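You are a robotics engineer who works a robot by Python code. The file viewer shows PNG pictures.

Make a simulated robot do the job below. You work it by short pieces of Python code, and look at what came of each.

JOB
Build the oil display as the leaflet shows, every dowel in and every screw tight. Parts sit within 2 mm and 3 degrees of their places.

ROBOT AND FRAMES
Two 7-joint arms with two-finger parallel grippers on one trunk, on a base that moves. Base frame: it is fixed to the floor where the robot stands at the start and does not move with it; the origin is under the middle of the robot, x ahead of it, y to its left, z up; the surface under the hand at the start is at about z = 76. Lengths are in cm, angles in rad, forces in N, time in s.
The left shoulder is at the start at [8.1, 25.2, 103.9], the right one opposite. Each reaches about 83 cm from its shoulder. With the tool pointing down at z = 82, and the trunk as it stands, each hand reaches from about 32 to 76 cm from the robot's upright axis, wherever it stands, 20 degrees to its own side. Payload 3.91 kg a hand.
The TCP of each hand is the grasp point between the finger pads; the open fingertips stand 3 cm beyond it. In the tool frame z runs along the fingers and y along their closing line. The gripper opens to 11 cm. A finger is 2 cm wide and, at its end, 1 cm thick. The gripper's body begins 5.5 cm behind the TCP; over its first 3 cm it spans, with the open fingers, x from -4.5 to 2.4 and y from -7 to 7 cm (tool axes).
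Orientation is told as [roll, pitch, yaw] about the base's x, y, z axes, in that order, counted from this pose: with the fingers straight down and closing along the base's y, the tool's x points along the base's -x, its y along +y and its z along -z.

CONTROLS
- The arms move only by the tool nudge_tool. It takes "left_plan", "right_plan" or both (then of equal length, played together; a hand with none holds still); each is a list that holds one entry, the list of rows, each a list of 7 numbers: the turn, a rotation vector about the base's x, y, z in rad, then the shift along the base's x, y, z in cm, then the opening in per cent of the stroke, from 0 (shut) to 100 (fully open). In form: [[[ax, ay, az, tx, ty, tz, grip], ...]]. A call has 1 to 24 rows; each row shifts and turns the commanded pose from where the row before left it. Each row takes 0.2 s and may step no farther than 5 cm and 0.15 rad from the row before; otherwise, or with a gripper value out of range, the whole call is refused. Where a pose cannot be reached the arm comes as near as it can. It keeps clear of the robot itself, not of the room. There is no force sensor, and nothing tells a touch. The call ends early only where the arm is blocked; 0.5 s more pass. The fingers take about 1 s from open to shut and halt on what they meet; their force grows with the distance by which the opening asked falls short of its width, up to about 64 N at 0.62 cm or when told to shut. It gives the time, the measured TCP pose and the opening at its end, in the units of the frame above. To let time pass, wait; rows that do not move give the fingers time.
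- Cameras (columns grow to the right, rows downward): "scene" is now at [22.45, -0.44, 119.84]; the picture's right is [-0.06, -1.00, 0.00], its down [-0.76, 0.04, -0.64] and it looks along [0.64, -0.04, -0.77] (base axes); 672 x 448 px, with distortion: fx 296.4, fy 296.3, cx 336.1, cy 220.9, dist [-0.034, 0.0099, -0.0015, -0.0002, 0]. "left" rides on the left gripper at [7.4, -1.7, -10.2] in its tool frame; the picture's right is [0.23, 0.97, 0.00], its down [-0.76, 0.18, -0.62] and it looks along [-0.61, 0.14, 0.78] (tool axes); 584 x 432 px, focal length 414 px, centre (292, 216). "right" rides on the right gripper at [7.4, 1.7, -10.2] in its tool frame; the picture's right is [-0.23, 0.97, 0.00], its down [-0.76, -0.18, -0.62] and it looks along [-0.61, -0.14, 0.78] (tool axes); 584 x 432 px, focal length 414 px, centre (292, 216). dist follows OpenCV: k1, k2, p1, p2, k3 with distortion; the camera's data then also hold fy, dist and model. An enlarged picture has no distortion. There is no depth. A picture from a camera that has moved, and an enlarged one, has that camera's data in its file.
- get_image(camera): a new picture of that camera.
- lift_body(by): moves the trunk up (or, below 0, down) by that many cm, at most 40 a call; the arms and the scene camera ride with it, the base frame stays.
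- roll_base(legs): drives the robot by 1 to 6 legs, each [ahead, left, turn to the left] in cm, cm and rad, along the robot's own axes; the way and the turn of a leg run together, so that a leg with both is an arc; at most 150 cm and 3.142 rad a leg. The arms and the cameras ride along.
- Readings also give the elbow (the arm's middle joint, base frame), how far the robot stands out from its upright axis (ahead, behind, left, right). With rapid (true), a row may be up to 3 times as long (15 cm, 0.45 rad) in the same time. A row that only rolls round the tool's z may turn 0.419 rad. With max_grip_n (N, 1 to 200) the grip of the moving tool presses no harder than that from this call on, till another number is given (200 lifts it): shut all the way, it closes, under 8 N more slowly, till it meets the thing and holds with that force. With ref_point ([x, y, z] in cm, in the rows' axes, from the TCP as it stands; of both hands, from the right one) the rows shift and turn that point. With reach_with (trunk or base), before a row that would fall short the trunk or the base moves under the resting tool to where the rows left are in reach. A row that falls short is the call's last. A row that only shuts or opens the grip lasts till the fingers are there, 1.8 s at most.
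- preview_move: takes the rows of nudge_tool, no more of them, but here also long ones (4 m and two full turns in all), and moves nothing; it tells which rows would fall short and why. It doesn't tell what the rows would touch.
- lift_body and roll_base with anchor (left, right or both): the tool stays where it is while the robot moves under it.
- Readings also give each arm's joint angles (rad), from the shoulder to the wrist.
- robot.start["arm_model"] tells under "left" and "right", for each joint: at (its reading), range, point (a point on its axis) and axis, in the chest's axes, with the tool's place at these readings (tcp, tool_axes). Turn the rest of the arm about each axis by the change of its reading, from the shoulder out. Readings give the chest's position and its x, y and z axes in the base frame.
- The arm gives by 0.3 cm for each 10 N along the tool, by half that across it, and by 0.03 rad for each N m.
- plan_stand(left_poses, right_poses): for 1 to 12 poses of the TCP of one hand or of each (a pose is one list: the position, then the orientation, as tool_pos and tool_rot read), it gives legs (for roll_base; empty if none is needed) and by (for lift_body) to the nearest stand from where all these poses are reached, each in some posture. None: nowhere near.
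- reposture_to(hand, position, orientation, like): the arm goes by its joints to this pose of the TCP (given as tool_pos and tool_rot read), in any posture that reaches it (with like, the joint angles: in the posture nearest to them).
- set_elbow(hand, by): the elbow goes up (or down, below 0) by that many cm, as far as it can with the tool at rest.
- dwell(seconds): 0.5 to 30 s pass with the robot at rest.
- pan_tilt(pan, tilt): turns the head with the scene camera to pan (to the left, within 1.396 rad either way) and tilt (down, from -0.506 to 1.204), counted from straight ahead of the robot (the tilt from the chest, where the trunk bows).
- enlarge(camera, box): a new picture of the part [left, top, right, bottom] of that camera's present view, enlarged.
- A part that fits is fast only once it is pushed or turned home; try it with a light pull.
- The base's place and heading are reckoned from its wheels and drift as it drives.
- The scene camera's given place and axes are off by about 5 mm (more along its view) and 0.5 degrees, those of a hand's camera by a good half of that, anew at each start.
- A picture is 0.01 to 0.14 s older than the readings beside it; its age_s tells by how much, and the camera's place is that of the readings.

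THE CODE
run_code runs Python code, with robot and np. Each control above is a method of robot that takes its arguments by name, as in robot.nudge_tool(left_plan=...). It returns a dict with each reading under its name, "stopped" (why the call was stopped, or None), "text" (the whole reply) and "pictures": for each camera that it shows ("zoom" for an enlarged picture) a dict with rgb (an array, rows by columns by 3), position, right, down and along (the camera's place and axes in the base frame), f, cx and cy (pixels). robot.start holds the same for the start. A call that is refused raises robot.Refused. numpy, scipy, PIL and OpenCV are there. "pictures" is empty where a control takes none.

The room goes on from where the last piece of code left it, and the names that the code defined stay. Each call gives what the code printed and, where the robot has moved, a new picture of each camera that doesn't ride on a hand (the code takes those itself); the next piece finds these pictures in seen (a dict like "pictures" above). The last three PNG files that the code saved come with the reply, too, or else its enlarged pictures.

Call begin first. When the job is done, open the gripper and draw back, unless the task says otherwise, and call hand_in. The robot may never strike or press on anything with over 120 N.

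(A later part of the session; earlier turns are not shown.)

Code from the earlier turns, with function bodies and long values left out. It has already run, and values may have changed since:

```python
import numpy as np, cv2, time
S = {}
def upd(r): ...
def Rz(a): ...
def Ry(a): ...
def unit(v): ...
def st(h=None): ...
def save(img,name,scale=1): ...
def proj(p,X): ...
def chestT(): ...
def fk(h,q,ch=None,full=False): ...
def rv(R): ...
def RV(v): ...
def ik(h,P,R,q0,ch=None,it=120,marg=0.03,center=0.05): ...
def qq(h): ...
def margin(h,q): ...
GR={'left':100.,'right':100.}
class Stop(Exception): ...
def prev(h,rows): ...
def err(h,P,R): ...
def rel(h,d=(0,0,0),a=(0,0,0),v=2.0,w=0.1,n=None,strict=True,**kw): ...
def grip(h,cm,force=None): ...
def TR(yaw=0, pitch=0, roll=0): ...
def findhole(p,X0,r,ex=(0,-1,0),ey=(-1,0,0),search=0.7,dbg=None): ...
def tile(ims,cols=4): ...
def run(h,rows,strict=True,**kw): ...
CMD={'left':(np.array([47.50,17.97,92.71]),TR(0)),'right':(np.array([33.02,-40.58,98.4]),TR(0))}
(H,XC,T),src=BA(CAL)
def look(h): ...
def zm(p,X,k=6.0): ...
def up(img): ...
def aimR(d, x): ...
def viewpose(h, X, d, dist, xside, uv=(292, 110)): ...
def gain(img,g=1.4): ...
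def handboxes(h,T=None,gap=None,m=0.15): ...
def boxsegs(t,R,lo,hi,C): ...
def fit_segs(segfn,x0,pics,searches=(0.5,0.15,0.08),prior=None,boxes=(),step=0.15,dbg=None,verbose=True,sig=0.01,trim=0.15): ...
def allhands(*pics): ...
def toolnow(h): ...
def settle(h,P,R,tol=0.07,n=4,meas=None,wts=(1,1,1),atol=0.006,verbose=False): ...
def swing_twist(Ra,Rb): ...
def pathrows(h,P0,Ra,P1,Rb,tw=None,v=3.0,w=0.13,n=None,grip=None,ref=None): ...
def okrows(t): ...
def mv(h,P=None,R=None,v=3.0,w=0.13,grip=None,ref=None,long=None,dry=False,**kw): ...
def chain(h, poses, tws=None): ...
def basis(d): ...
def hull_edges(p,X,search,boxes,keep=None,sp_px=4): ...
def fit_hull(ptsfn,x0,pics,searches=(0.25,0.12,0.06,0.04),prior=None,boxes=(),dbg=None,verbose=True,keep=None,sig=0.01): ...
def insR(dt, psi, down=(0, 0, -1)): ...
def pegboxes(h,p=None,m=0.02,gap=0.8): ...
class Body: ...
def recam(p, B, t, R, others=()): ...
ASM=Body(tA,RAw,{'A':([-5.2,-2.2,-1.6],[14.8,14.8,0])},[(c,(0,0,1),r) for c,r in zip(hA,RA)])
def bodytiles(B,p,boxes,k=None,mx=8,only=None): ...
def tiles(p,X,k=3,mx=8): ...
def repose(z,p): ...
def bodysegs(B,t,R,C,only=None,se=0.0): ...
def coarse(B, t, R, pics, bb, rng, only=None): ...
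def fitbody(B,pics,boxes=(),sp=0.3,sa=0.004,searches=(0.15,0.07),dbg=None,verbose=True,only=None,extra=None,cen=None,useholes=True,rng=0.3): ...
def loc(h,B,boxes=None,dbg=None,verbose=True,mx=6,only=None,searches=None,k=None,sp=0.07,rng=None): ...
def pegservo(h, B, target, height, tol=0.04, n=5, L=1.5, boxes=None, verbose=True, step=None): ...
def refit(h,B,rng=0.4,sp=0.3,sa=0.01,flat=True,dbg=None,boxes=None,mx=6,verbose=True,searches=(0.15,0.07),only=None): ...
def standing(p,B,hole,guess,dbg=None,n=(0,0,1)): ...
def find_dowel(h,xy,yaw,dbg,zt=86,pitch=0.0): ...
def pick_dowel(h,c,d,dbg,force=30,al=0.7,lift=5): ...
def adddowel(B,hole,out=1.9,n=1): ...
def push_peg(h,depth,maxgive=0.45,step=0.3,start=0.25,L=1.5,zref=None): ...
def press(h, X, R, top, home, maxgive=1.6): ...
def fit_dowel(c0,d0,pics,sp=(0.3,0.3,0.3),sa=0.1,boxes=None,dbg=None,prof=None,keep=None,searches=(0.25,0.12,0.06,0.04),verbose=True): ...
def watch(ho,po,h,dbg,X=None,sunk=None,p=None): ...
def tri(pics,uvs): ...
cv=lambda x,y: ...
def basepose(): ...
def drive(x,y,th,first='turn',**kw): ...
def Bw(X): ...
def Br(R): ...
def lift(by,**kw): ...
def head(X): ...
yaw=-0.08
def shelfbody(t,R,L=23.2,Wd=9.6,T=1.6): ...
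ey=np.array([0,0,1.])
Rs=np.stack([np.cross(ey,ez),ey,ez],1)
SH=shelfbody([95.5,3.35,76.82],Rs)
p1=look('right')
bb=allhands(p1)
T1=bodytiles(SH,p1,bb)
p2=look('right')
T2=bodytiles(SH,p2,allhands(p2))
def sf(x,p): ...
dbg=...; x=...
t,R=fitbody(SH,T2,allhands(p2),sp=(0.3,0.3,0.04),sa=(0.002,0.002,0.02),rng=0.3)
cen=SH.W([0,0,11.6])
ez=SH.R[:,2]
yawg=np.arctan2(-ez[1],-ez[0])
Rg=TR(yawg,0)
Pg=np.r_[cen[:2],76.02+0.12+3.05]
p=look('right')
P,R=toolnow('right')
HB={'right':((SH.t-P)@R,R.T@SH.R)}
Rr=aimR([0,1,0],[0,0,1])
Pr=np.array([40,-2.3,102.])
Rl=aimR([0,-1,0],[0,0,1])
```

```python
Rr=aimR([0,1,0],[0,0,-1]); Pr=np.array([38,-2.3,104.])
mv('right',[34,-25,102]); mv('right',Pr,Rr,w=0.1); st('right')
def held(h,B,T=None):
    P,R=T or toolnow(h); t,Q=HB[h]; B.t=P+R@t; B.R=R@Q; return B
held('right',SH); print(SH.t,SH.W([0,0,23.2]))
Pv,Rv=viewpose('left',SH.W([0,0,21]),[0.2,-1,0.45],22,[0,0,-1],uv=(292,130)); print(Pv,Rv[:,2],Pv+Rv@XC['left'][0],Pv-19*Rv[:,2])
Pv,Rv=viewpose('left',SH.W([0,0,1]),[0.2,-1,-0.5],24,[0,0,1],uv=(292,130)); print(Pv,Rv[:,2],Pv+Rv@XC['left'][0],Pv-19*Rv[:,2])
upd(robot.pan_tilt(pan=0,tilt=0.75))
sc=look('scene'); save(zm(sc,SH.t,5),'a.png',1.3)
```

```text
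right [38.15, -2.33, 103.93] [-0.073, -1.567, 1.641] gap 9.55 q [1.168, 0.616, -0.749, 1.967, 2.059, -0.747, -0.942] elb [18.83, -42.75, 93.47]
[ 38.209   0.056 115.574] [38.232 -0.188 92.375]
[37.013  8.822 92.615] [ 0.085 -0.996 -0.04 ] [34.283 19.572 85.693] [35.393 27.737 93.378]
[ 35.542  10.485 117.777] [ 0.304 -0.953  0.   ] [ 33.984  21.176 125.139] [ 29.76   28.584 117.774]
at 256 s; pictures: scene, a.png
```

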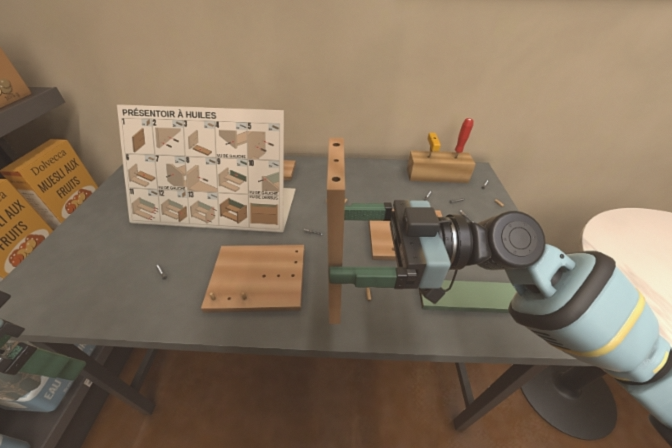

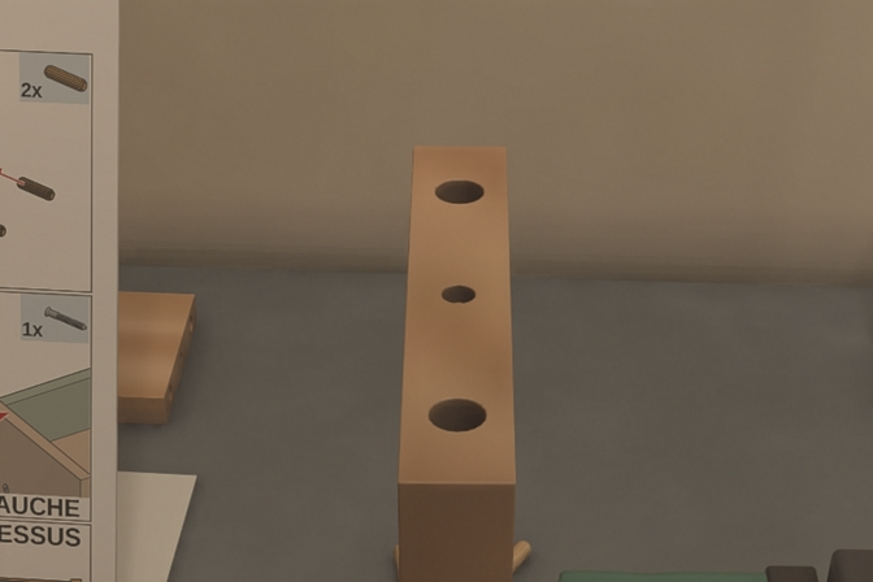

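```python
Pv,Rv=viewpose('left',SH.W([0,0,22.5]),[0.2,-1,0.4],22,[0,0,-1],uv=(292,130))
mv('left',Pv+[0,8,3],Rv); mv('left',Pv,Rv); pA=look('left'); zA=zm(pA,SH.W([0,0,22.5]),2.2)
Pv,Rv=viewpose('left',SH.W([0,0,0.5]),[0.2,-1,-0.55],22,[0,0,1],uv=(292,130))
mv('left',CMD['left'][0]+[0,8,8]); mv('left',Pv+[0,6,0],Rv); mv('left',Pv,Rv); pB=look('left'); zB=zm(pB,SH.W([0,0,0.5]),2.2); st('left')
out=[]
for z,end in ((zB,0),(zA,1)):
    B=shelfbody(SH.t,SH.R); n=(0,0,2*end-1); B.holes=[(np.array([v,0,23.2*end]),np.array(n,float),r) for v,r in((-3.2,.4),(0,.25),(3.2,.4))]
    dbg=[]; t,R=fitbody(B,[z],allhands(z),sp=0.2,sa=0.01,rng=0.6,dbg=dbg,cen=z['position']); out.append(dbg[0]); B.t,B.R=t,R
    print(B.W([0,0,23.2*end]),B.R[:,2])
    for c,n,r in B.holes:
        f=findhole(z,B.W(c),r,*basis(B.R@n),search=0.3); print(f and (B.L(f['X']),f['r'],f['q']))
save(tile(out,2),'a.png',1.2)
```

```text
left [36.25, 8.58, 117.69] [-0.133, 1.53, 1.745] gap 10.99 q [2.1, 1.122, -1.461, 2.297, 2.185, -0.166, 2.653] elb [16.39, 54.17, 114.96]
fitbody segs 6 holes 3 med 0.0033 inl 0.98 x [ 0.007  0.001 -0.002 -0.045 -0.185  0.19 ] sd [0.07  0.031 0.059]
[ 38.116  -0.068 115.634] [-0.    -0.004 -1.   ]
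(array([-3.204,  0.001,  0.   ]), np.float64(0.3976895171898099), np.float64(0.9888888888888889))
(array([ 0.003,  0.003, -0.   ]), np.float64(0.24814385927503352), np.float64(1.0))
(array([ 3.207,  0.005, -0.   ]), np.float64(0.3969138179000831), np.float64(0.9777777777777777))
fitbody segs 6 holes 3 med 0.0046 inl 0.99 x [ 0.005 -0.002 -0.005  0.016  0.065 -0.478] sd [0.073 0.033 0.055]
[38.141 -0.179 91.806] [ 0.003 -0.006 -1.   ]
(array([-3.203, -0.012, 23.2  ]), np.float64(0.40200815132642964), np.float64(0.9444444444444444))
(array([ 0.003, -0.003, 23.2  ]), np.float64(0.2532027970830697), np.float64(0.9111111111111111))
(array([ 3.212,  0.002, 23.2  ]), np.float64(0.4025489886633447), np.float64(0.8888888888888888))
at 269 s; pictures: scene, a.png
```

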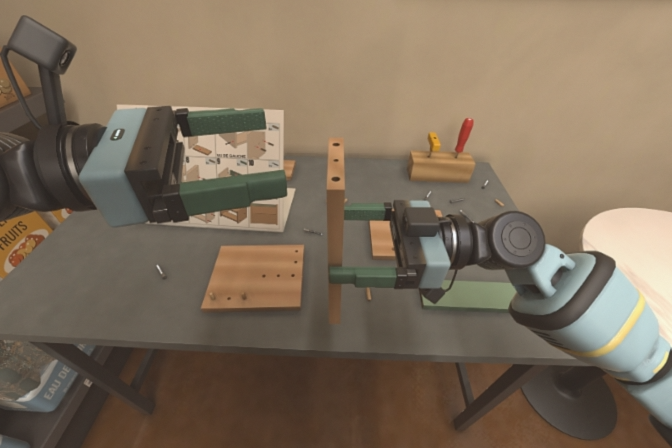

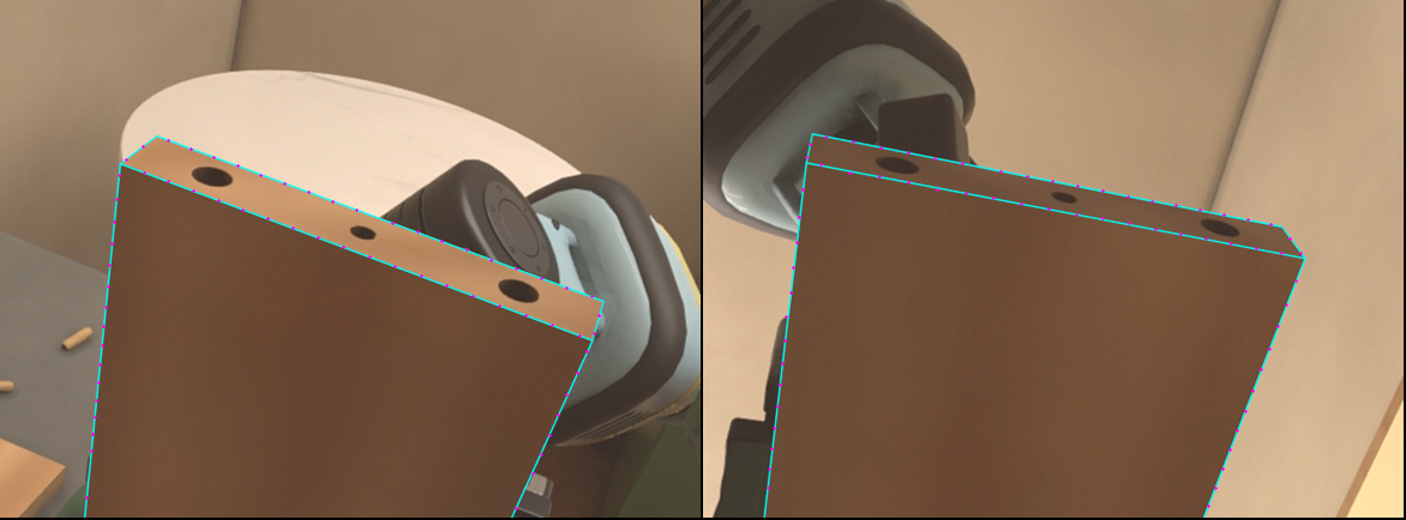

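```python
LS=23.8
def shelfbody(t,R):
    return Body(t,R,{'S':([-4.8,-0.8,0],[4.8,0.8,LS])},[((v,0,LS*e),(0,0,2*e-1),r) for e in (0,1) for v,r in((-3.2,.4),(0,.25),(3.2,.4))])
lo=np.array([38.141,-0.179,91.82]); ez=unit(np.array([38.116,-0.068,115.634])-lo); ey=-R[:,1] if R[1,1]>0 else R[:,1]; ey=unit(ey-ez*(ey@ez))
# shelf y axis points away from the left hand (-y now)
SH=shelfbody(lo,np.stack([np.cross(ey,ez),ey,ez],1)); print(SH.R)
Rl=aimR(ey,ez); Pl=SH.W([0,-1.6,9.0])
mv('left',Pl-9*ey,Rl); mv('left',Pl-5*ey,Rl,v=2); print(settle('left',Pl-4.5*ey,Rl,tol=0.1,atol=0.01,n=2))
rel('left',4.5*ey,v=1); print(settle('left',Pl,Rl,tol=0.08,atol=0.01,n=2))
save(tile([look('left'),up(look('right'))],2),'a.png')
```

```text
[[-1.    -0.013 -0.001]
 [ 0.013 -1.     0.005]
 [-0.001  0.005  1.   ]]
(array([ 0.015, -0.038, -0.035]), array([-0.004, -0.001,  0.003]))
(array([ 0.076, -0.042, -0.034]), array([ 0.001,  0.004, -0.004]))
at 275 s; pictures: scene, a.png
```

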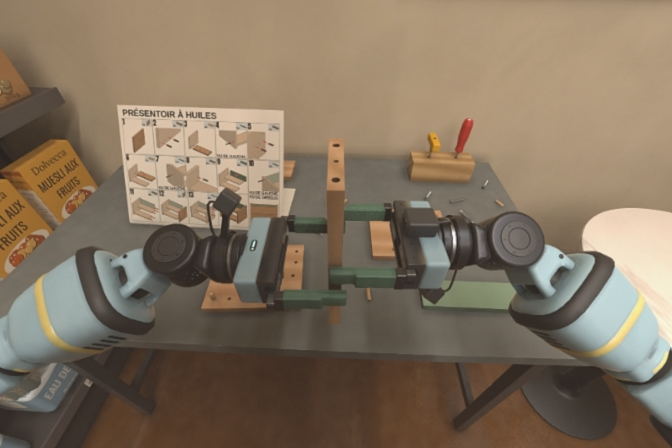

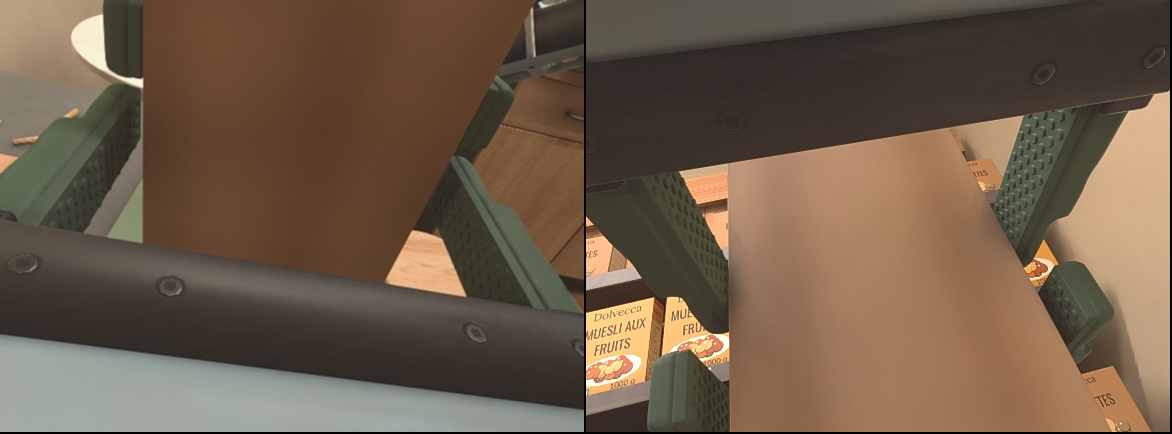

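```python
print(grip('left',0,64)); P,R=toolnow('left'); HB['left']=((SH.t-P)@R,R.T@SH.R); print(HB['left'])
grip('right',11); rel('right',(0,-8,0),v=2)
# first find the panel again after the drive
Pv,Rv=viewpose('right',ASM.W([2,2,1]),[-0.05,1,-0.45],30,[0,0,-1],uv=(292,110)); print(Pv)
def place(h,t,R):
    tt,Q=HB[h]; Rt=R@Q.T; return np.array(t)-Rt@tt,Rt
Pm,Rm=place('left',ASM.W([0,0,0]),ASM.R@Rz(np.pi)) if (HB['left'][1]@[0,1,0])[2]<0 else place('left',ASM.W([0,0,0]),ASM.R); print(Pm,Rm)
mv('left',Pm+[-3,0,12],Rm,w=0.1); st('left')
mv('right',[45,-14,98],TR(1.57,0.8)); mv('right',Pv,Rv)
dbg=[]; pr=refit('right',ASM,rng=1.2,sp=1,sa=0.03,searches=(0.3,0.15,0.07),dbg=dbg)
save(tile([up(pr)]+[up(i) for i in dbg],3),'a.png',0.8)
```

```text
9.57
(array([-9.079,  0.046,  1.68 ]), array([[ 0.003, -0.   ,  1.   ],
       [ 1.   ,  0.002, -0.003],
       [-0.002,  1.   ,  0.   ]]))
[49.548  5.259 88.278]
[44.51  21.751 86.696] [[ 0.     0.035  0.999]
 [-0.003 -0.999  0.035]
 [ 1.    -0.003  0.   ]]
left [41.77, 21.66, 98.46] [-0.363, 1.569, 2.816] gap 9.57 q [1.468, 0.981, -1.569, 2.421, 2.574, 1.503, 1.639] elb [16.8, 50.94, 102.28]
fitbody segs 10 holes 7 med 0.0010 inl 1.00 x [-0.     0.    -0.001  0.097 -0.191 -0.061] sd [0.002 0.005 0.003]
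at 286 s; pictures: scene, a.png
```

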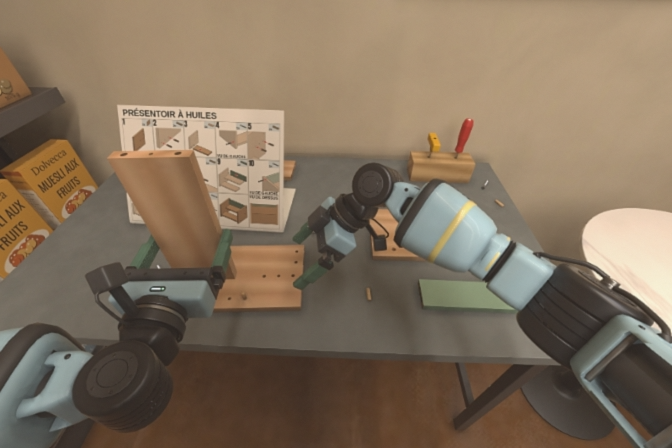

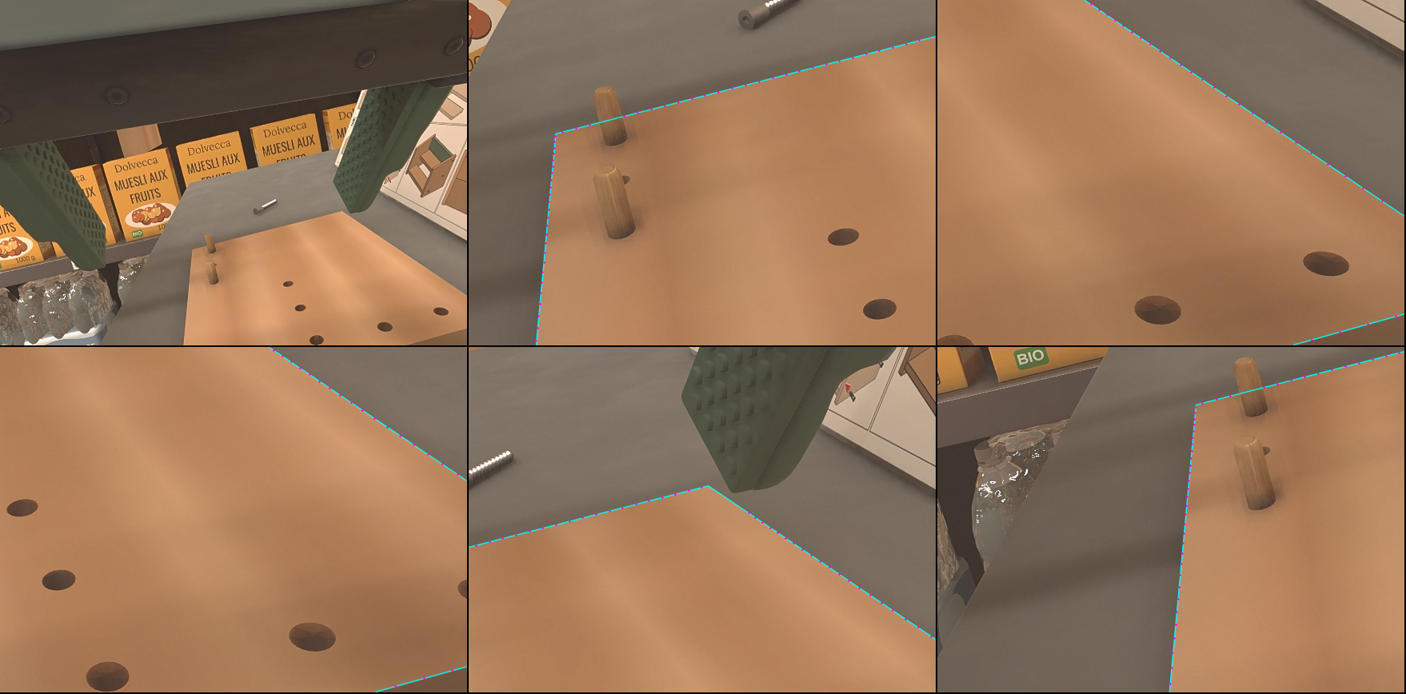

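```python
Pm,Rm=place('left',ASM.W([0,0,0]),ASM.R)
mv('left',Pm+[0,0,7],Rm); mv('left',Pm+[0,0,2.9],Rm,v=1.2); st('left')
Tl=toolnow('left'); held('left',SH,Tl)
pr1=loc('right',ASM,boxes=SH.boxes()); t1=bodytiles(SH,pr1,allhands(pr1)+ASM.boxes(),mx=3)
Pv,Rv=viewpose('right',ASM.W([1,1,3]),[np.cos(2.15),np.sin(2.15),-0.42],29,[0,0,-1],uv=(292,115)); print(Pv)
mv('right',Pv,Rv)
pr2=loc('right',ASM,boxes=SH.boxes()); t2=bodytiles(SH,pr2,allhands(pr2)+ASM.boxes(),mx=3)
dbg=[]
for T_ in (t1,t2,t1+t2):
    t,R=fitbody(SH,T_,handboxes('left')+ASM.boxes(),sp=0.15,sa=0.005,dbg=dbg if len(T_)>3 else None,cen=SH.t); print(ASM.L(t),rv(ASM.R.T@R))
save(tile([up(pr2)]+[up(i) for i in dbg],3),'a.png',0.8)
```

```text
left [44.95, 21.49, 89.74] [-0.399, 1.569, 2.777] gap 9.57 q [1.353, 0.89, -1.62, 2.136, 2.409, 1.389, 1.808] elb [17.38, 49.0, 99.02]
fitbody segs 10 holes 6 med 0.0011 inl 1.00 x [-0.    -0.     0.     0.022  0.05  -0.059] sd [0.01  0.006 0.008]
[55.421  9.227 89.383]
Traceback (most recent call last):
  File "code55", line 7, in <module>
    mv('right',Pv,Rv)
    ~~^^^^^^^^^^^^^^^
Stop: right hand would fall short: row 7, 8, 9, 10, 11, 12 (row 7: the arm is stretched; short by 0.5 cm and 0.035 rad; no clear posture reaches the last pose from here; it does with the base 10.0 cm ahead and 0.0 to the left and the trunk moved by -15.0; with reach_with the robot looks for a place from which the rows are in reach)
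at 288 s; pictures: scene, 1071_zoom.png, 1072_zoom.png, 1073_zoom.png
```

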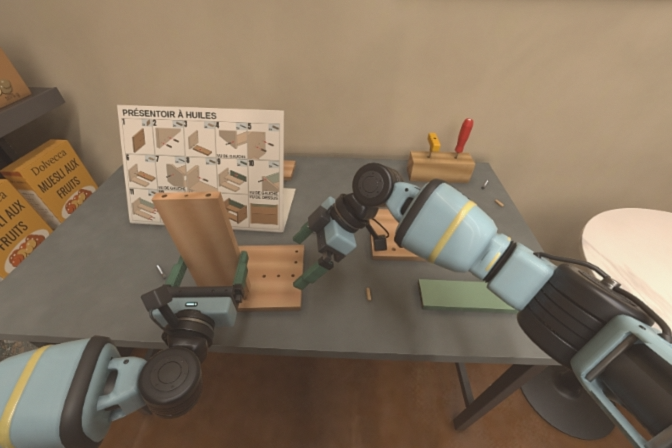

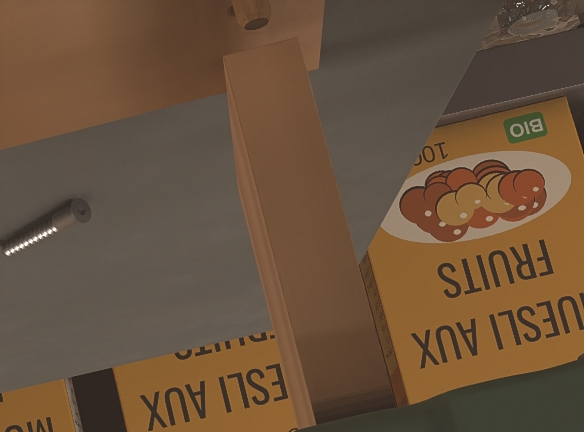

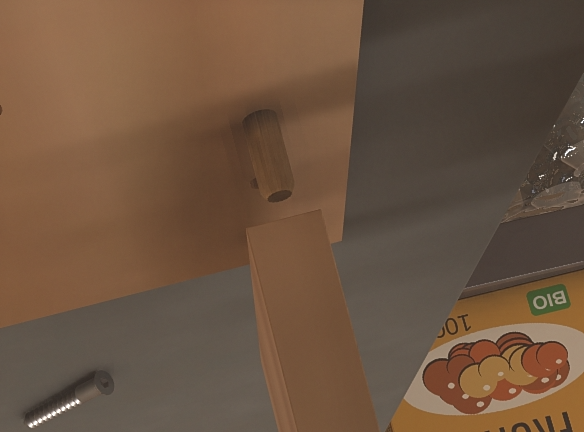

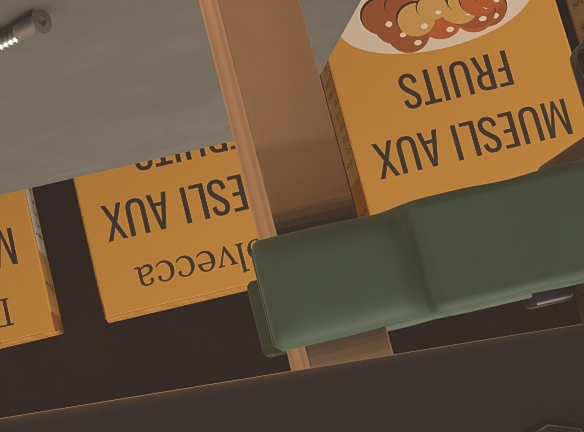

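```python
Pv,Rv=viewpose('right',ASM.W([1,1,3]),[np.cos(1.2),np.sin(1.2),-0.38],32,[0,0,-1],uv=(292,115)); print(Pv)
mv('right',Pv,Rv)
pr2=loc('right',ASM,boxes=SH.boxes()); t2=bodytiles(SH,pr2,allhands(pr2)+ASM.boxes(),mx=3)
dbg=[]
for T_ in (t1,t2,t1+t2):
    t,R=fitbody(SH,T_,handboxes('left')+ASM.boxes(),sp=0.15,sa=0.005,dbg=dbg if T_ is not t1 and T_ is not t2 else None,cen=SH.t); print(ASM.L(t),rv(ASM.R.T@R))
save(tile([up(pr2)]+[up(i) for i in dbg],3),'a.png',0.8)
```

```text
[41.627  4.528 89.961]
fitbody segs 12 holes 11 med 0.0012 inl 1.00 x [-0.001  0.001  0.001  0.049  0.072  0.038] sd [0.01  0.007 0.011]
fitbody segs 13 holes 0 med 0.0027 inl 0.95 x [ 0.001  0.001  0.003 -0.246  0.12  -0.04 ] sd [0.006 0.058 0.028]
[-0.107  0.164  3.049] [-0.003 -0.     0.005]
fitbody segs 8 holes 0 med 0.0028 inl 0.99 x [-0.003  0.     0.006 -0.168  0.149 -0.055] sd [0.022 0.065 0.027]
[-0.133  0.243  3.035] [-0.003 -0.005  0.007]
fitbody segs 21 holes 0 med 0.0052 inl 0.96 x [-0.005  0.001  0.004 -0.232 -0.035  0.024] sd [0.002 0.01  0.005]
[0.048 0.173 3.113] [-0.003 -0.006  0.005]
at 289 s; pictures: scene, a.png
```

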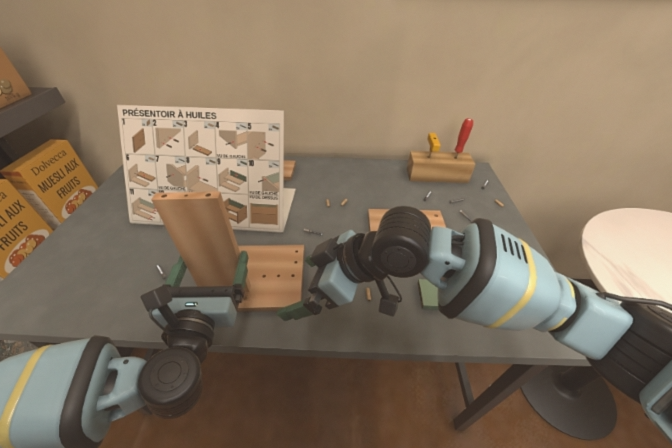

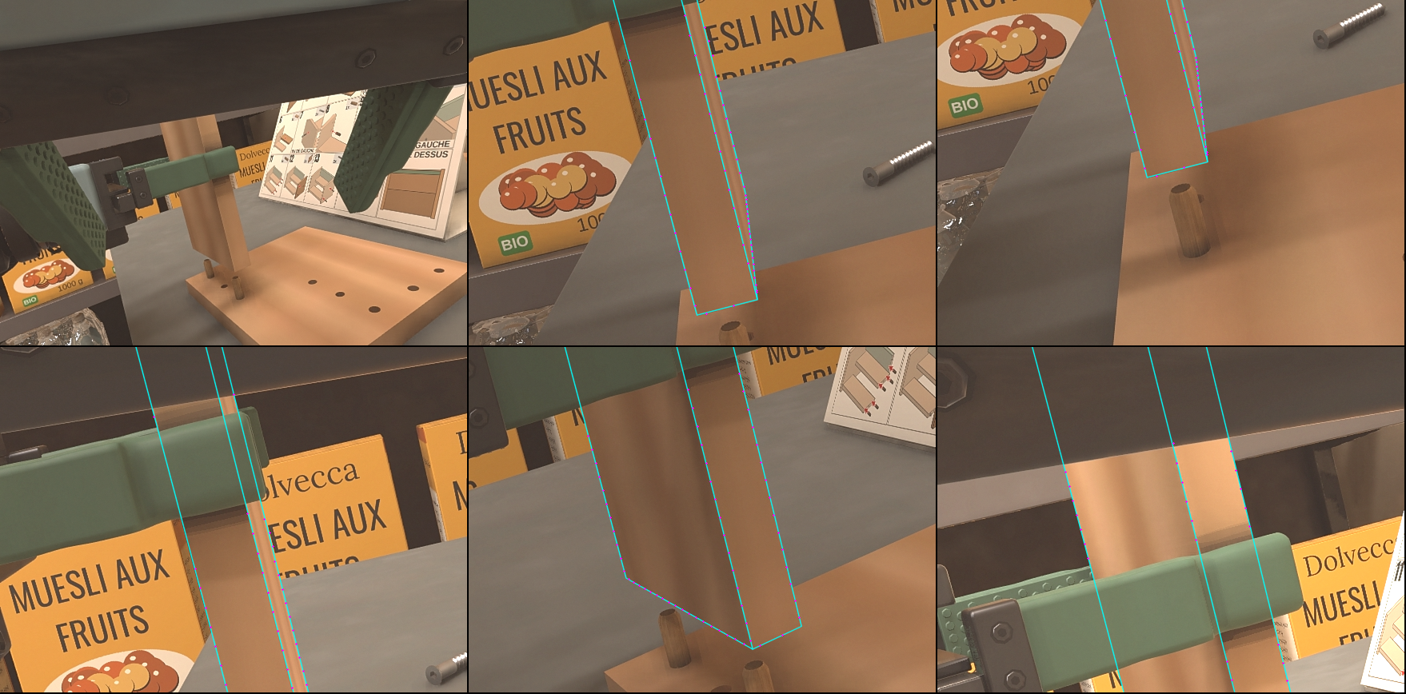

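```python
lib = r'''
def sethb(h,t,R,T=None):
    P,Q=T or toolnow(h); HB[h]=((t-P)@Q,Q.T@R)
def held(h,B,T=None):
    P,R=T or toolnow(h); t,Q=HB[h]; B.t=P+R@t; B.R=R@Q; return B
def place(h,t,R):
    tt,Q=HB[h]; Rt=R@Q.T; return np.array(t)-Rt@tt,Rt
def track(h,B,po,base,dbg=None,sp=0.05,mx=3,cen=None,sa=0.003):
    T=toolnow(h); held(h,B,T); bb=handboxes(h,T)+base.boxes()+(handboxes(po['cam'],po['tool']) if po['cam']!='scene' else [])
    pics=bodytiles(B,po,bb,mx=mx); B.t,B.R=fitbody(B,pics,bb,sp=sp,sa=sa,dbg=dbg,cen=B.t if cen is None else B.W(cen),verbose=False,rng=0.2); return T
def bodyservo(h,B,po,base,tt,Rt,tol=0.05,n=5,ztol=0.12,atol=0.006,**kw):
    for k in range(n+1):
        T=track(h,B,po,base,**kw); e=tt-B.t; a=rv(Rt@B.R.T)
        print('  err',e@base.R,a@base.R,'q %.2f'%fitbody.q)
        if (np.hypot(*e[:2])<tol and abs(e[2])<ztol and np.linalg.norm(a)<atol) or k==n: break
        if np.linalg.norm(a)<atol*0.6: a=a*0
        gk=1 if np.linalg.norm(e)>0.12 else 0.7
        rel(h,e*gk-np.cross(a,B.t-T[0]),a,v=1.0)
    return e,a
'''
open('lib18.py','w').write(lib); exec(lib)
sethb('left',t,R,Tl); print(HB['left'])
e,a=bodyservo('left',SH,pr2,ASM,ASM.W([0,0,2.2]),ASM.R)
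save(tile([up(zm(pr2,ASM.W([0,0,2]),4)),look('left')],2),'a.png',1.2)
```

```text
(array([-9.056,  0.072,  1.447]), array([[ 0.008, -0.001,  1.   ],
       [ 1.   , -0.001, -0.008],
       [ 0.001,  1.   ,  0.001]]))
  err [ 0.017 -0.199 -0.884] [ 0.003  0.006 -0.006] q 0.99
  err [ 0.027 -0.086  0.017] [-0.004 -0.002  0.006] q 1.00
  err [-0.021 -0.068 -0.116] [-0.003 -0.002  0.   ] q 1.00
  err [-0.052  0.124 -0.015] [ 0.005  0.004 -0.002] q 0.99
  err [ 0.025 -0.034  0.115] [ 0.005  0.002 -0.003] q 0.98
at 292 s; pictures: scene, a.png
```

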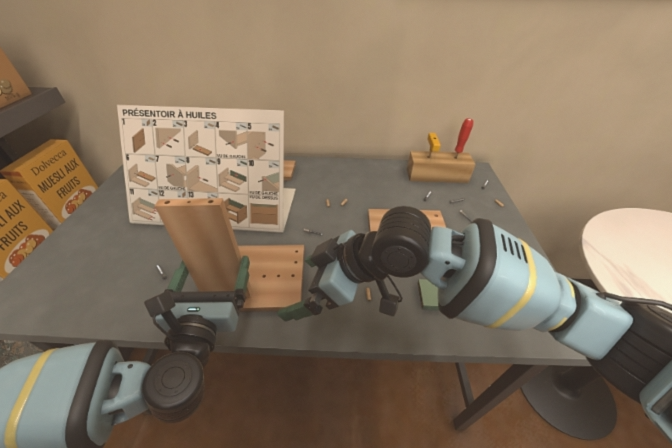

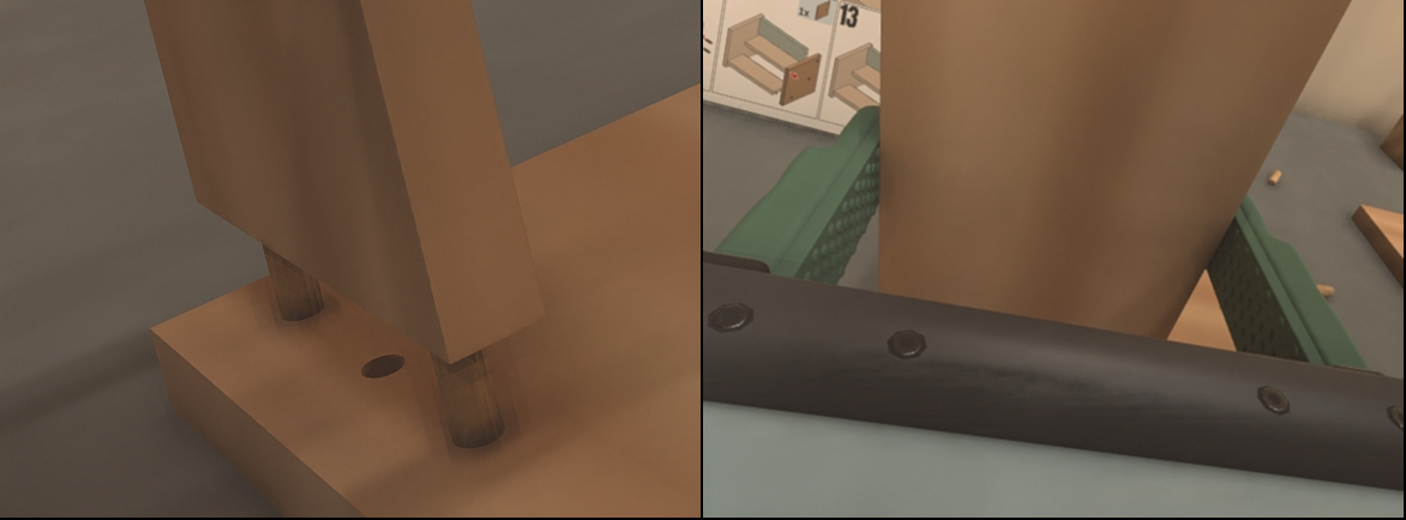

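```python
off=toolnow('left')[0]-CMD['left'][0]
for k in range(7):
    rel('left',(0,0,-0.4),v=0.15); T=track('left',SH,pr2,ASM,sp=0.08); g=T[0]-CMD['left'][0]-off
    print('shelf',ASM.L(SH.t),rv(ASM.R.T@SH.R),'give',g,'slip',(SH.t-T[0])@T[1]-HB['left'][0],'q %.2f'%fitbody.q)
    if g[2]>0.6 or (k==1 and ASM.L(SH.t)[2]>1.75): break
save(up(zm(pr2,ASM.W([0,0,2]),4)),'a.png',1.2)
```

```text
shelf [-0.151  0.023  1.747] [ 0.003  0.001 -0.005] give [-0.169  0.087  0.027] slip [ 0.033 -0.04   0.195] q 0.99
shelf [-0.103  0.025  1.583] [0.006 0.001 0.   ] give [-0.265 -0.002  0.301] slip [-0.009 -0.064  0.276] q 0.99
shelf [-0.125  0.045  1.457] [0.012 0.002 0.001] give [-0.279  0.024  0.575] slip [-0.021 -0.053  0.25 ] q 0.99
shelf [-0.108  0.084  1.291] [0.006 0.002 0.   ] give [-0.235 -0.016  0.792] slip [-0.003 -0.088  0.248] q 0.98
at 296 s; pictures: scene, a.png
```

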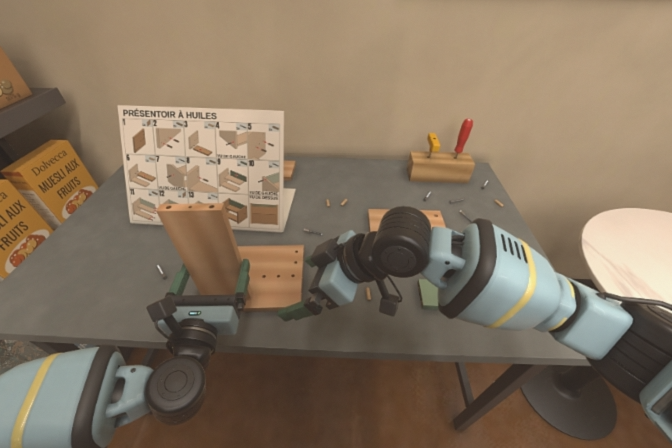

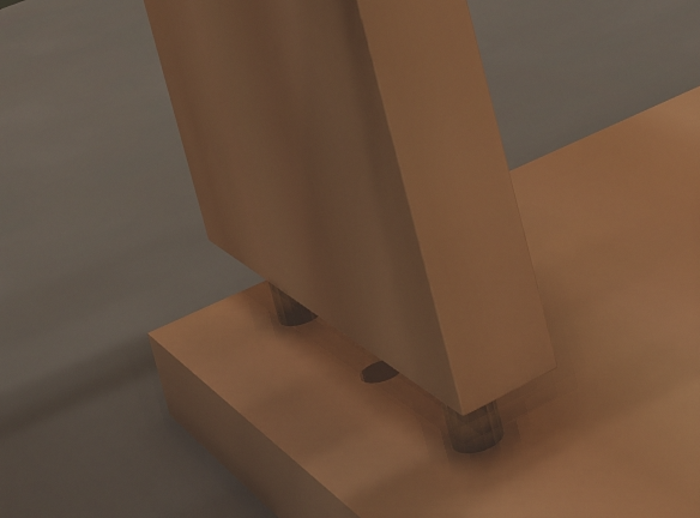

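```python
rel('left',(0,0,0.7),v=0.3); grip('left',11); rel('left',(-6,0,0),v=1.5)
pr2=refit('right',ASM,boxes=SH.boxes())
def seat(po,B,base,guess,dbg=None,mx=2,org=(0,0,0),Rrel=np.eye(3),sp=(0.03,0.03,0.5),boxes=(),rng=0.4):
    B.t=base.W(np.array(org)+[0,0,guess]); B.R=base.R@Rrel; bb=allhands(po)+base.boxes(0.03)+list(boxes)
    z=[zm(po,base.W(np.array(org)+[0,0,1.5]),3)]
    B.t,B.R=fitbody(B,z,bb,sp=sp,sa=0.02,dbg=dbg,cen=B.t,verbose=False,rng=rng); print('   part at',base.L(B.t)-org,rv(base.R.T@B.R@Rrel.T),'q %.2f'%fitbody.q); return base.L(B.t)[2]
gp=seat(pr2,SH,ASM,1.3)
grip('left',0,60); mv('left',CMD['left'][0]+[0,0,22]); Rp=TR(0.03,0)
top=SH.W([1.6,0,LS]); print(top)
mv('left',top+[-1,0,3.05+4],Rp,ref=(0,0,3)); mv('left',top+[0,0,3.05+0.5],Rp,v=1); print(settle('left',top+[0,0,3.05+0.5],Rp,tol=0.08,atol=0.015,n=3)); st('left')
```

```text
fitbody segs 12 holes 10 med 0.0012 inl 1.00 x [-0.     0.001  0.004 -0.136 -0.027  0.056] sd [0.004 0.005 0.004]
   part at [-0.006  0.006  1.314] [-0.001 -0.    -0.002] q 0.97
Traceback (most recent call last):
  File "code59", line 9, in <module>
    grip('left',0,60); mv('left',CMD['left'][0]+[0,0,22]); Rp=TR(0.03,0)
                       ~~^^^^^^^^^^^^^^^^^^^^^^^^^^^^^^^^
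Stop: left hand would fall short: row 7, 8, 9, 10, 11, 12 (row 7: joint 4 at its end (1 is at the shoulder); short by 1.8 cm and 0.0 rad; the last pose is in reach with the trunk moved by 10.0 cm; with reach_with the robot looks for a place from which the rows are in reach)
at 300 s; pictures: scene, 1134_zoom.png, 1135_zoom.png, 1136_zoom.png
```

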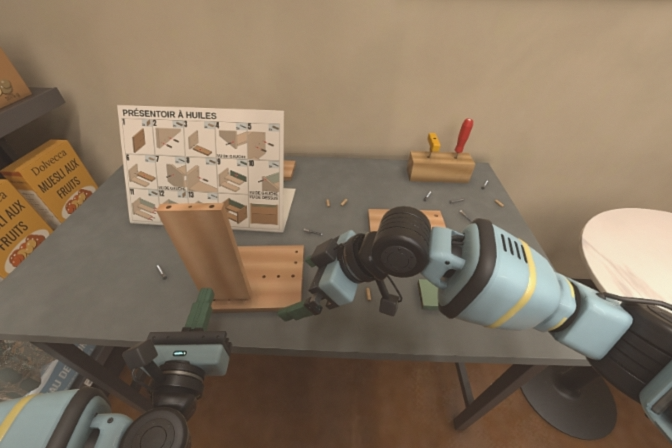

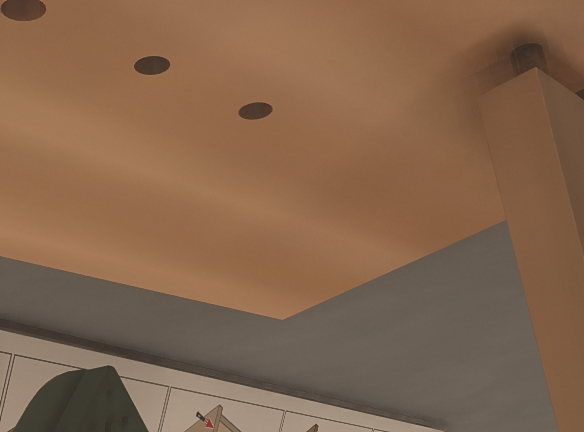

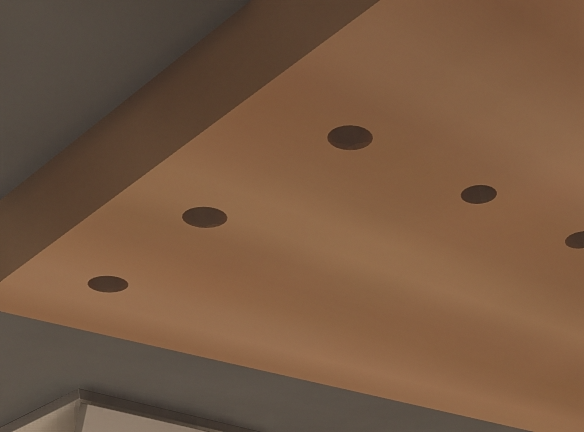

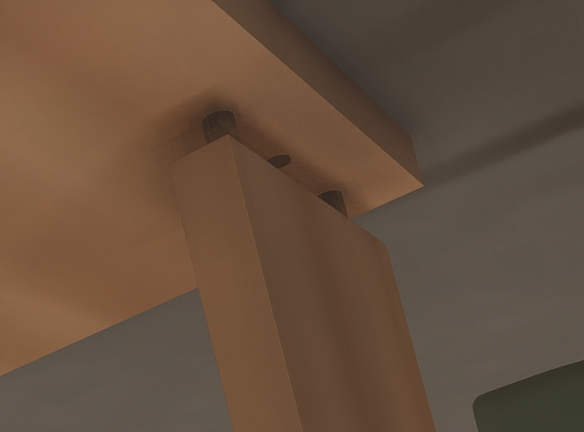

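```python
mv('left',[38.5,21.7,97],TR(np.pi+0.03,-0.8)); Rp=TR(np.pi+0.03,0)
top=SH.W([0,0,LS])
mv('left',[40,21.7,top[2]+3.05+3],TR(np.pi+0.03,-0.3))
mv('left',top+[0,0,3.05+2],Rp); mv('left',top+[0,0,3.05+0.5],Rp,v=1); print(settle('left',top+[0,0,3.05+0.5],Rp,tol=0.08,atol=0.015,n=3)); st('left')
off=toolnow('left')[0]-CMD['left'][0]
for k in range(9):
    rel('left',(0,0,-0.9 if k==0 else -0.4),v=0.2); P=toolnow('left')[0]; g=P-CMD['left'][0]-off
    print('gap by hand %.2f'%(P[2]-3.05-LS-ASM.t[2]),'give',g,'force ~%.0f'%(g[2]/0.03))
    if g[2]>2.0: break
gp=seat(pr2,SH,ASM,P[2]-3.05-LS-ASM.t[2]+0.1)
save(up(zm(pr2,ASM.W([0,0,2]),4)),'a.png',1.2)
```

```text
Traceback (most recent call last):
  File "code60", line 2, in <module>
    mv('left',[38.5,21.7,97],TR(np.pi+0.03,-0.8)); Rp=TR(np.pi+0.03,0)
    ~~^^^^^^^^^^^^^^^^^^^^^^^^^^^^^^^^^^^^^^^^^^^
Stop: left hand would fall short: row 6, 7, 8, 9, 10, 11, 12 (row 6: joint 4, 5 at its end (1 is at the shoulder); short by 0.4 cm and 0.035 rad; another posture of the arm reaches the last pose; with reach_with the robot looks for a place from which the rows are in reach)
at 300 s; pictures: scene
```

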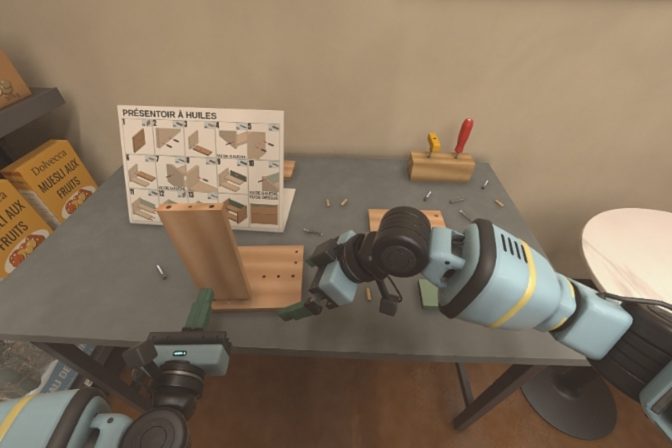

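```python
lib = r'''
def obox(c,R,half): return (np.array(c,float),R,-np.array(half,float),np.array(half,float))
TY=Rz(-0.0436)
OBS={'table':[obox([70.2,9.5,74],TY,[34.3,62,2.02])],
     'wall':[obox([109.5,0,120],TY,[5,200,120])],
     'leaflet':[(np.array([67.5,12.5,76.]),Rz(-0.09)@Ry(0.30),np.array([-0.5,-1,0.]),np.array([1.,44.,33.])),(np.array([67.5,12.5,76.]),Rz(-0.09),np.array([0,-1,0.]),np.array([19.,44.,0.6]))],
     'holder':[obox([92.3,-33,79.3],TY,[3.5,9.5,3.4])],
     'yellow':[obox([92.5,-29.7,87],TY,[4,2.5,5.5])],
     'red':[obox([92.2,-36.5,91],TY,[2.2,2.2,10.5])],
     'store':[obox([30,112,100],np.eye(3),[150,20,100])]}
BODIES={}; CARRY={'left':None,'right':None}
def handsph(h,P,R,gap):
    s=1 if h=='right' else -1; g=gap/2; L=[];T=[]
    for y in (-1,1):
        for z in (2.45,1.3): 
            for x in (-0.45,0.45): L.append([x,y*(g+0.55),z,0.6]); T.append('tip')
        for z in (-0.5,-2.2,-4): L.append([0,y*(g+0.9),z,1.2]); T.append('finger')
    for y in (-5,-2.5,0,2.5,5):
        for x in (-2.6,0.5):
            for z in (-7.4,-10): L.append([x,y,z,2.1]); T.append('body')
    L+=[[0,0,-14,4.2],[0,0,-19,6.0],[8.3,1.9*s,-11.5,2.7],[5.5,s,-13.5,1.6]]; T+=['wrist','wrist','camera','camera']
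    L=np.array(L); return P+L[:,:3]@R.T,L[:,3],T
def armsph(h,q,P=None,R=None,gap=None):
    p,r,pts,ax=fk(h,q,full=True); P=p if P is None else P; R=r if R is None else R
    C,rad,T=handsph(h,P,R,S[h+'_finger_gap'] if gap is None else gap); w,e,sh=pts[5],pts[3],pts[1]
    C=np.vstack([C]+[w+(e-w)*s for s in (0.25,0.45,0.7,1.0)]+[e+(sh-e)*0.35]); rad=np.r_[rad,6.3,6.8,5.5,6.5,6.0]; T=T+['forearm']*3+['elbow','upper']
    return C,rad,T
def boxdist(C,b):
    t,R,lo,hi=b; c=(C-t)@R; d=np.maximum(lo-c,c-hi); return np.where((d>0).any(1),np.linalg.norm(np.maximum(d,0),axis=1),d.max(1))
def bodypts(B):
    X=[]
    for lo,hi in B.parts.values():
        for A,Bq,*_ in boxsegs(np.zeros(3),np.eye(3),lo,hi,np.zeros(3)).values(): X.append(np.linspace(A,Bq,max(2,int(np.linalg.norm(A-Bq)/2.5)+1)))
    return np.concatenate(X)
def clearance(h,rows,ignore=(),sub=1):
    P,R=CMD[h]; q=qq(h); o='left' if h=='right' else 'right'; Co,ro,To=armsph(o,qq(o)); out={}
    obs=dict(OBS)
    for k,B in BODIES.items():
        if k!=CARRY[h]: obs[k]=B.boxes()
    Xc=None
    if CARRY[h]: t,Q=HB[h]; Xc=t+bodypts(BODIES[CARRY[h]])@Q.T
    for i,row in enumerate(rows):
        P=P+np.array(row[3:6]); R=RV(row[:3])@R
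        q,ep,er=ik(h,P,R,q,it=6+15*0,center=0.0)
        C,rad,T=armsph(h,q,P,R)
        if Xc is not None: C=np.vstack([C,P+Xc@R.T]); rad=np.r_[rad,np.zeros(len(Xc))]; T=T+['load']*len(Xc)
        T=np.array(T); D={k:np.min([boxdist(C,b) for b in bs],0)-rad for k,bs in obs.items()}
        D['otherarm']=(np.linalg.norm(C[:,None]-Co[None],axis=2)-ro[None]).min(1)-rad
        if Xc is not None:
            Rc,tc=chestT(); m=T=='load'; d=np.full(len(C),99.); d[m]=np.minimum(boxdist(C[m],(tc,Rc,np.array([-13,-17,-33.]),np.array([13.5,17,8.]))),np.linalg.norm(C[m]-(tc+Rc@[0,0,20]),axis=1)-12); D['trunk']=d
            own=np.isin(T,['forearm','elbow','upper','wrist']); d=np.full(len(C),99.); d[m]=(np.linalg.norm(C[m][:,None]-C[own][None],axis=2)-rad[own][None]).min(1); D['ownarm']=d
        for k,d in D.items():
            if k in ignore: continue
            for tg in set(T):
                if (tg,k) in ignore or tg in ignore: continue
                v=d[T==tg].min()
                if (tg,k) not in out or v<out[(tg,k)][0]: out[(tg,k)]=(round(float(v),1),i)
    return sorted([(v[0],k[0],k[1],v[1]) for k,v in out.items()]),q
def guard(h,rows,ignore=(),lim=0.8,verbose=False):
    c,q=clearance(h,rows,ignore); bad=[x for x in c if x[0]<(lim if x[1] not in('tip','finger') else 0.2)]
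    if verbose: print('clear',[(a,str(b),c_,d) for a,b,c_,d in c[:5]],'q',q)
    return [(a,str(b),c_,d) for a,b,c_,d in bad]
def shorten(rows,n=24):
    if len(rows)<=n: return rows
    out=[]
    for ch in np.array_split(np.arange(len(rows)),n):
        R=np.eye(3); d=np.zeros(3)
        for i in ch: R=RV(rows[i][:3])@R; d+=rows[i][3:6]
        out.append([*rv(R),*d,rows[ch[-1]][6]])
    return out
def mv(h,P=None,R=None,v=3.0,w=0.13,grip=None,ref=None,long=None,dry=False,ignore=(),lim=0.8,**kw):
    P0,Ra=CMD[h]; R=Ra if R is None else R; P=P0 if P is None else np.array(P,float)
    sw,t=swing_twist(Ra,R); alt=t-np.sign(t)*2*np.pi
    opts=[t,alt] if abs(t)>0.9 else [t]
    if long is True: opts=[alt]
    if long is False: opts=[t]
    msgs=[]
    for tw in opts:
        m=prev(h,pathrows(h,P0,Ra,P,R,tw,n=12,grip=grip,ref=ref))
        if okrows(m):
            rows=pathrows(h,P0,Ra,P,R,tw,v=v,w=w,grip=grip,ref=ref); bad=guard(h,rows,ignore,lim,verbose=dry)
            if bad: msgs.append('too near: %s'%bad[:5]); continue
            if dry: return True
            run(h,rows,**kw); return err(h,P,R)
        msgs.append(m[:260])
    if dry: print(msgs); return False
    raise Stop(' | '.join(msgs))
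def iks(h,P,R,q0=None,ch=None):
    q0=qq(h) if q0 is None else q0; sols=[]
    for q5,q6 in ((q0[4],q0[5]),(1.5,-1.2),(-1.5,1.2),(1.5,1.2),(-1.5,-1.2),(0,-1),(0,1)):
        for q7 in (-2,0,2):
            s=np.r_[q0[:4],q5,q6,q7]; q,ep,er=ik(h,np.array(P,float),R,s,ch=ch,it=45)
            if ep<0.05 and er<0.005 and not any(np.abs(q-x)[4:].max()<0.7 for x in sols): sols.append(q)
    return sols
def jrows(h,q1,P,R,straight=True,v=3.0,w=0.12):
    P0,Ra=CMD[h]; q0=qq(h); a0=fk(h,q0); a1=fk(h,q1); ss=np.linspace(0,1,241); Ps=[];Rs=[]
    e0=rv(Ra@a0[1].T); e1=rv(R@a1[1].T)
    for s in ss:
        p,r=fk(h,q0+(q1-q0)*s); Rs.append(RV(e0*(1-s)+e1*s)@r); Ps.append(P0+(P-P0)*s if straight else p+(P0-a0[0])*(1-s)+(P-a1[0])*s)
    rows=[]; j=0; dq=np.abs(q1-q0).max()/240
    for i in range(1,241):
        if i==240 or np.linalg.norm(Ps[i+1]-Ps[j])>v or np.linalg.norm(rv(Rs[i+1]@Rs[j].T))>w or (i+1-j)*dq>0.16:
            rows.append([*rv(Rs[i]@Rs[j].T),*(Ps[i]-Ps[j]),GR[h]]); j=i
    return rows
def jmv(h,P,R,pick=None,dry=False,ignore=(),lim=0.8,w=0.12,v=3.0):
    P=np.array(P,float); q0=qq(h); sols=iks(h,P,R)
    sols=[q for q in sols if (pick is None or pick(q))]
    sols.sort(key=lambda q:np.abs(q-q0).sum()*0.25+3*np.clip(0.5-margin(h,q),0,1).sum()); msgs=[]
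    for q in sols:
        for straight in (True,False):
            rows=jrows(h,q,P,R,straight,v=v,w=w); m=prev(h,shorten(rows))
            if not okrows(m): msgs.append((q.round(1),m[:130])); continue
            bad=guard(h,rows,ignore,lim,verbose=dry)
            if bad: msgs.append((q.round(1),bad[:4])); continue
            if dry: print('ok',q,len(rows),straight); return True
            run(h,rows); print('jmv',h,q.round(2),'->',qq(h).round(2)); return err(h,P,R)
    if dry: print(*msgs,sep='\n'); return False
    raise Stop('jmv: %s'%msgs)
'''
open('lib19.py','w').write(lib); exec(lib)
BODIES={'ASM':ASM,'SH':SH}
# check the room model against the scene picture
sc=look('scene'); im=gain(sc,1.1)
for k,bs in OBS.items():
    for b in bs:
        if k in('wall','store'): continue
        for A,Bq,*_ in boxsegs(*b,sc['position']).values():
            cv2.polylines(im,[proj(sc,np.linspace(A,Bq,20)).astype(np.int32)],False,(0,255,255),1)
for h in ('left','right'):
    C,rad,T=armsph(h,qq(h))
    for c,r in zip(C,rad):
        dep=(c-sc['position'])@sc['along']; u=proj(sc,c)
        if dep>8 and np.abs(u).max()<1200: cv2.circle(im,(int(u[0]),int(u[1])),int(r*sc['f']/dep),(255,0,255),1)
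save(im,'a.png',2)
t0=time.time(); jmv('left',[38,30,104],TR(-0.3,0.5),pick=lambda q:q[5]<0 and q[4]>0,dry=True); print(time.time()-t0)
```

```text
clear [(3.8, 'tip', 'SH', 0), (5.7, 'finger', 'SH', 11), (7.5, 'body', 'SH', 17), (8.2, 'body', 'otherarm', 0), (8.5, 'body', 'table', 0)] q [ 2.937  1.162 -2.536  1.933 -0.99   0.881  2.972]
ok [ 1.783  1.28  -1.036  2.29   1.387 -1.452  0.692] 32 True
1.6278135776519775
at 300 s; pictures: scene, a.png
```

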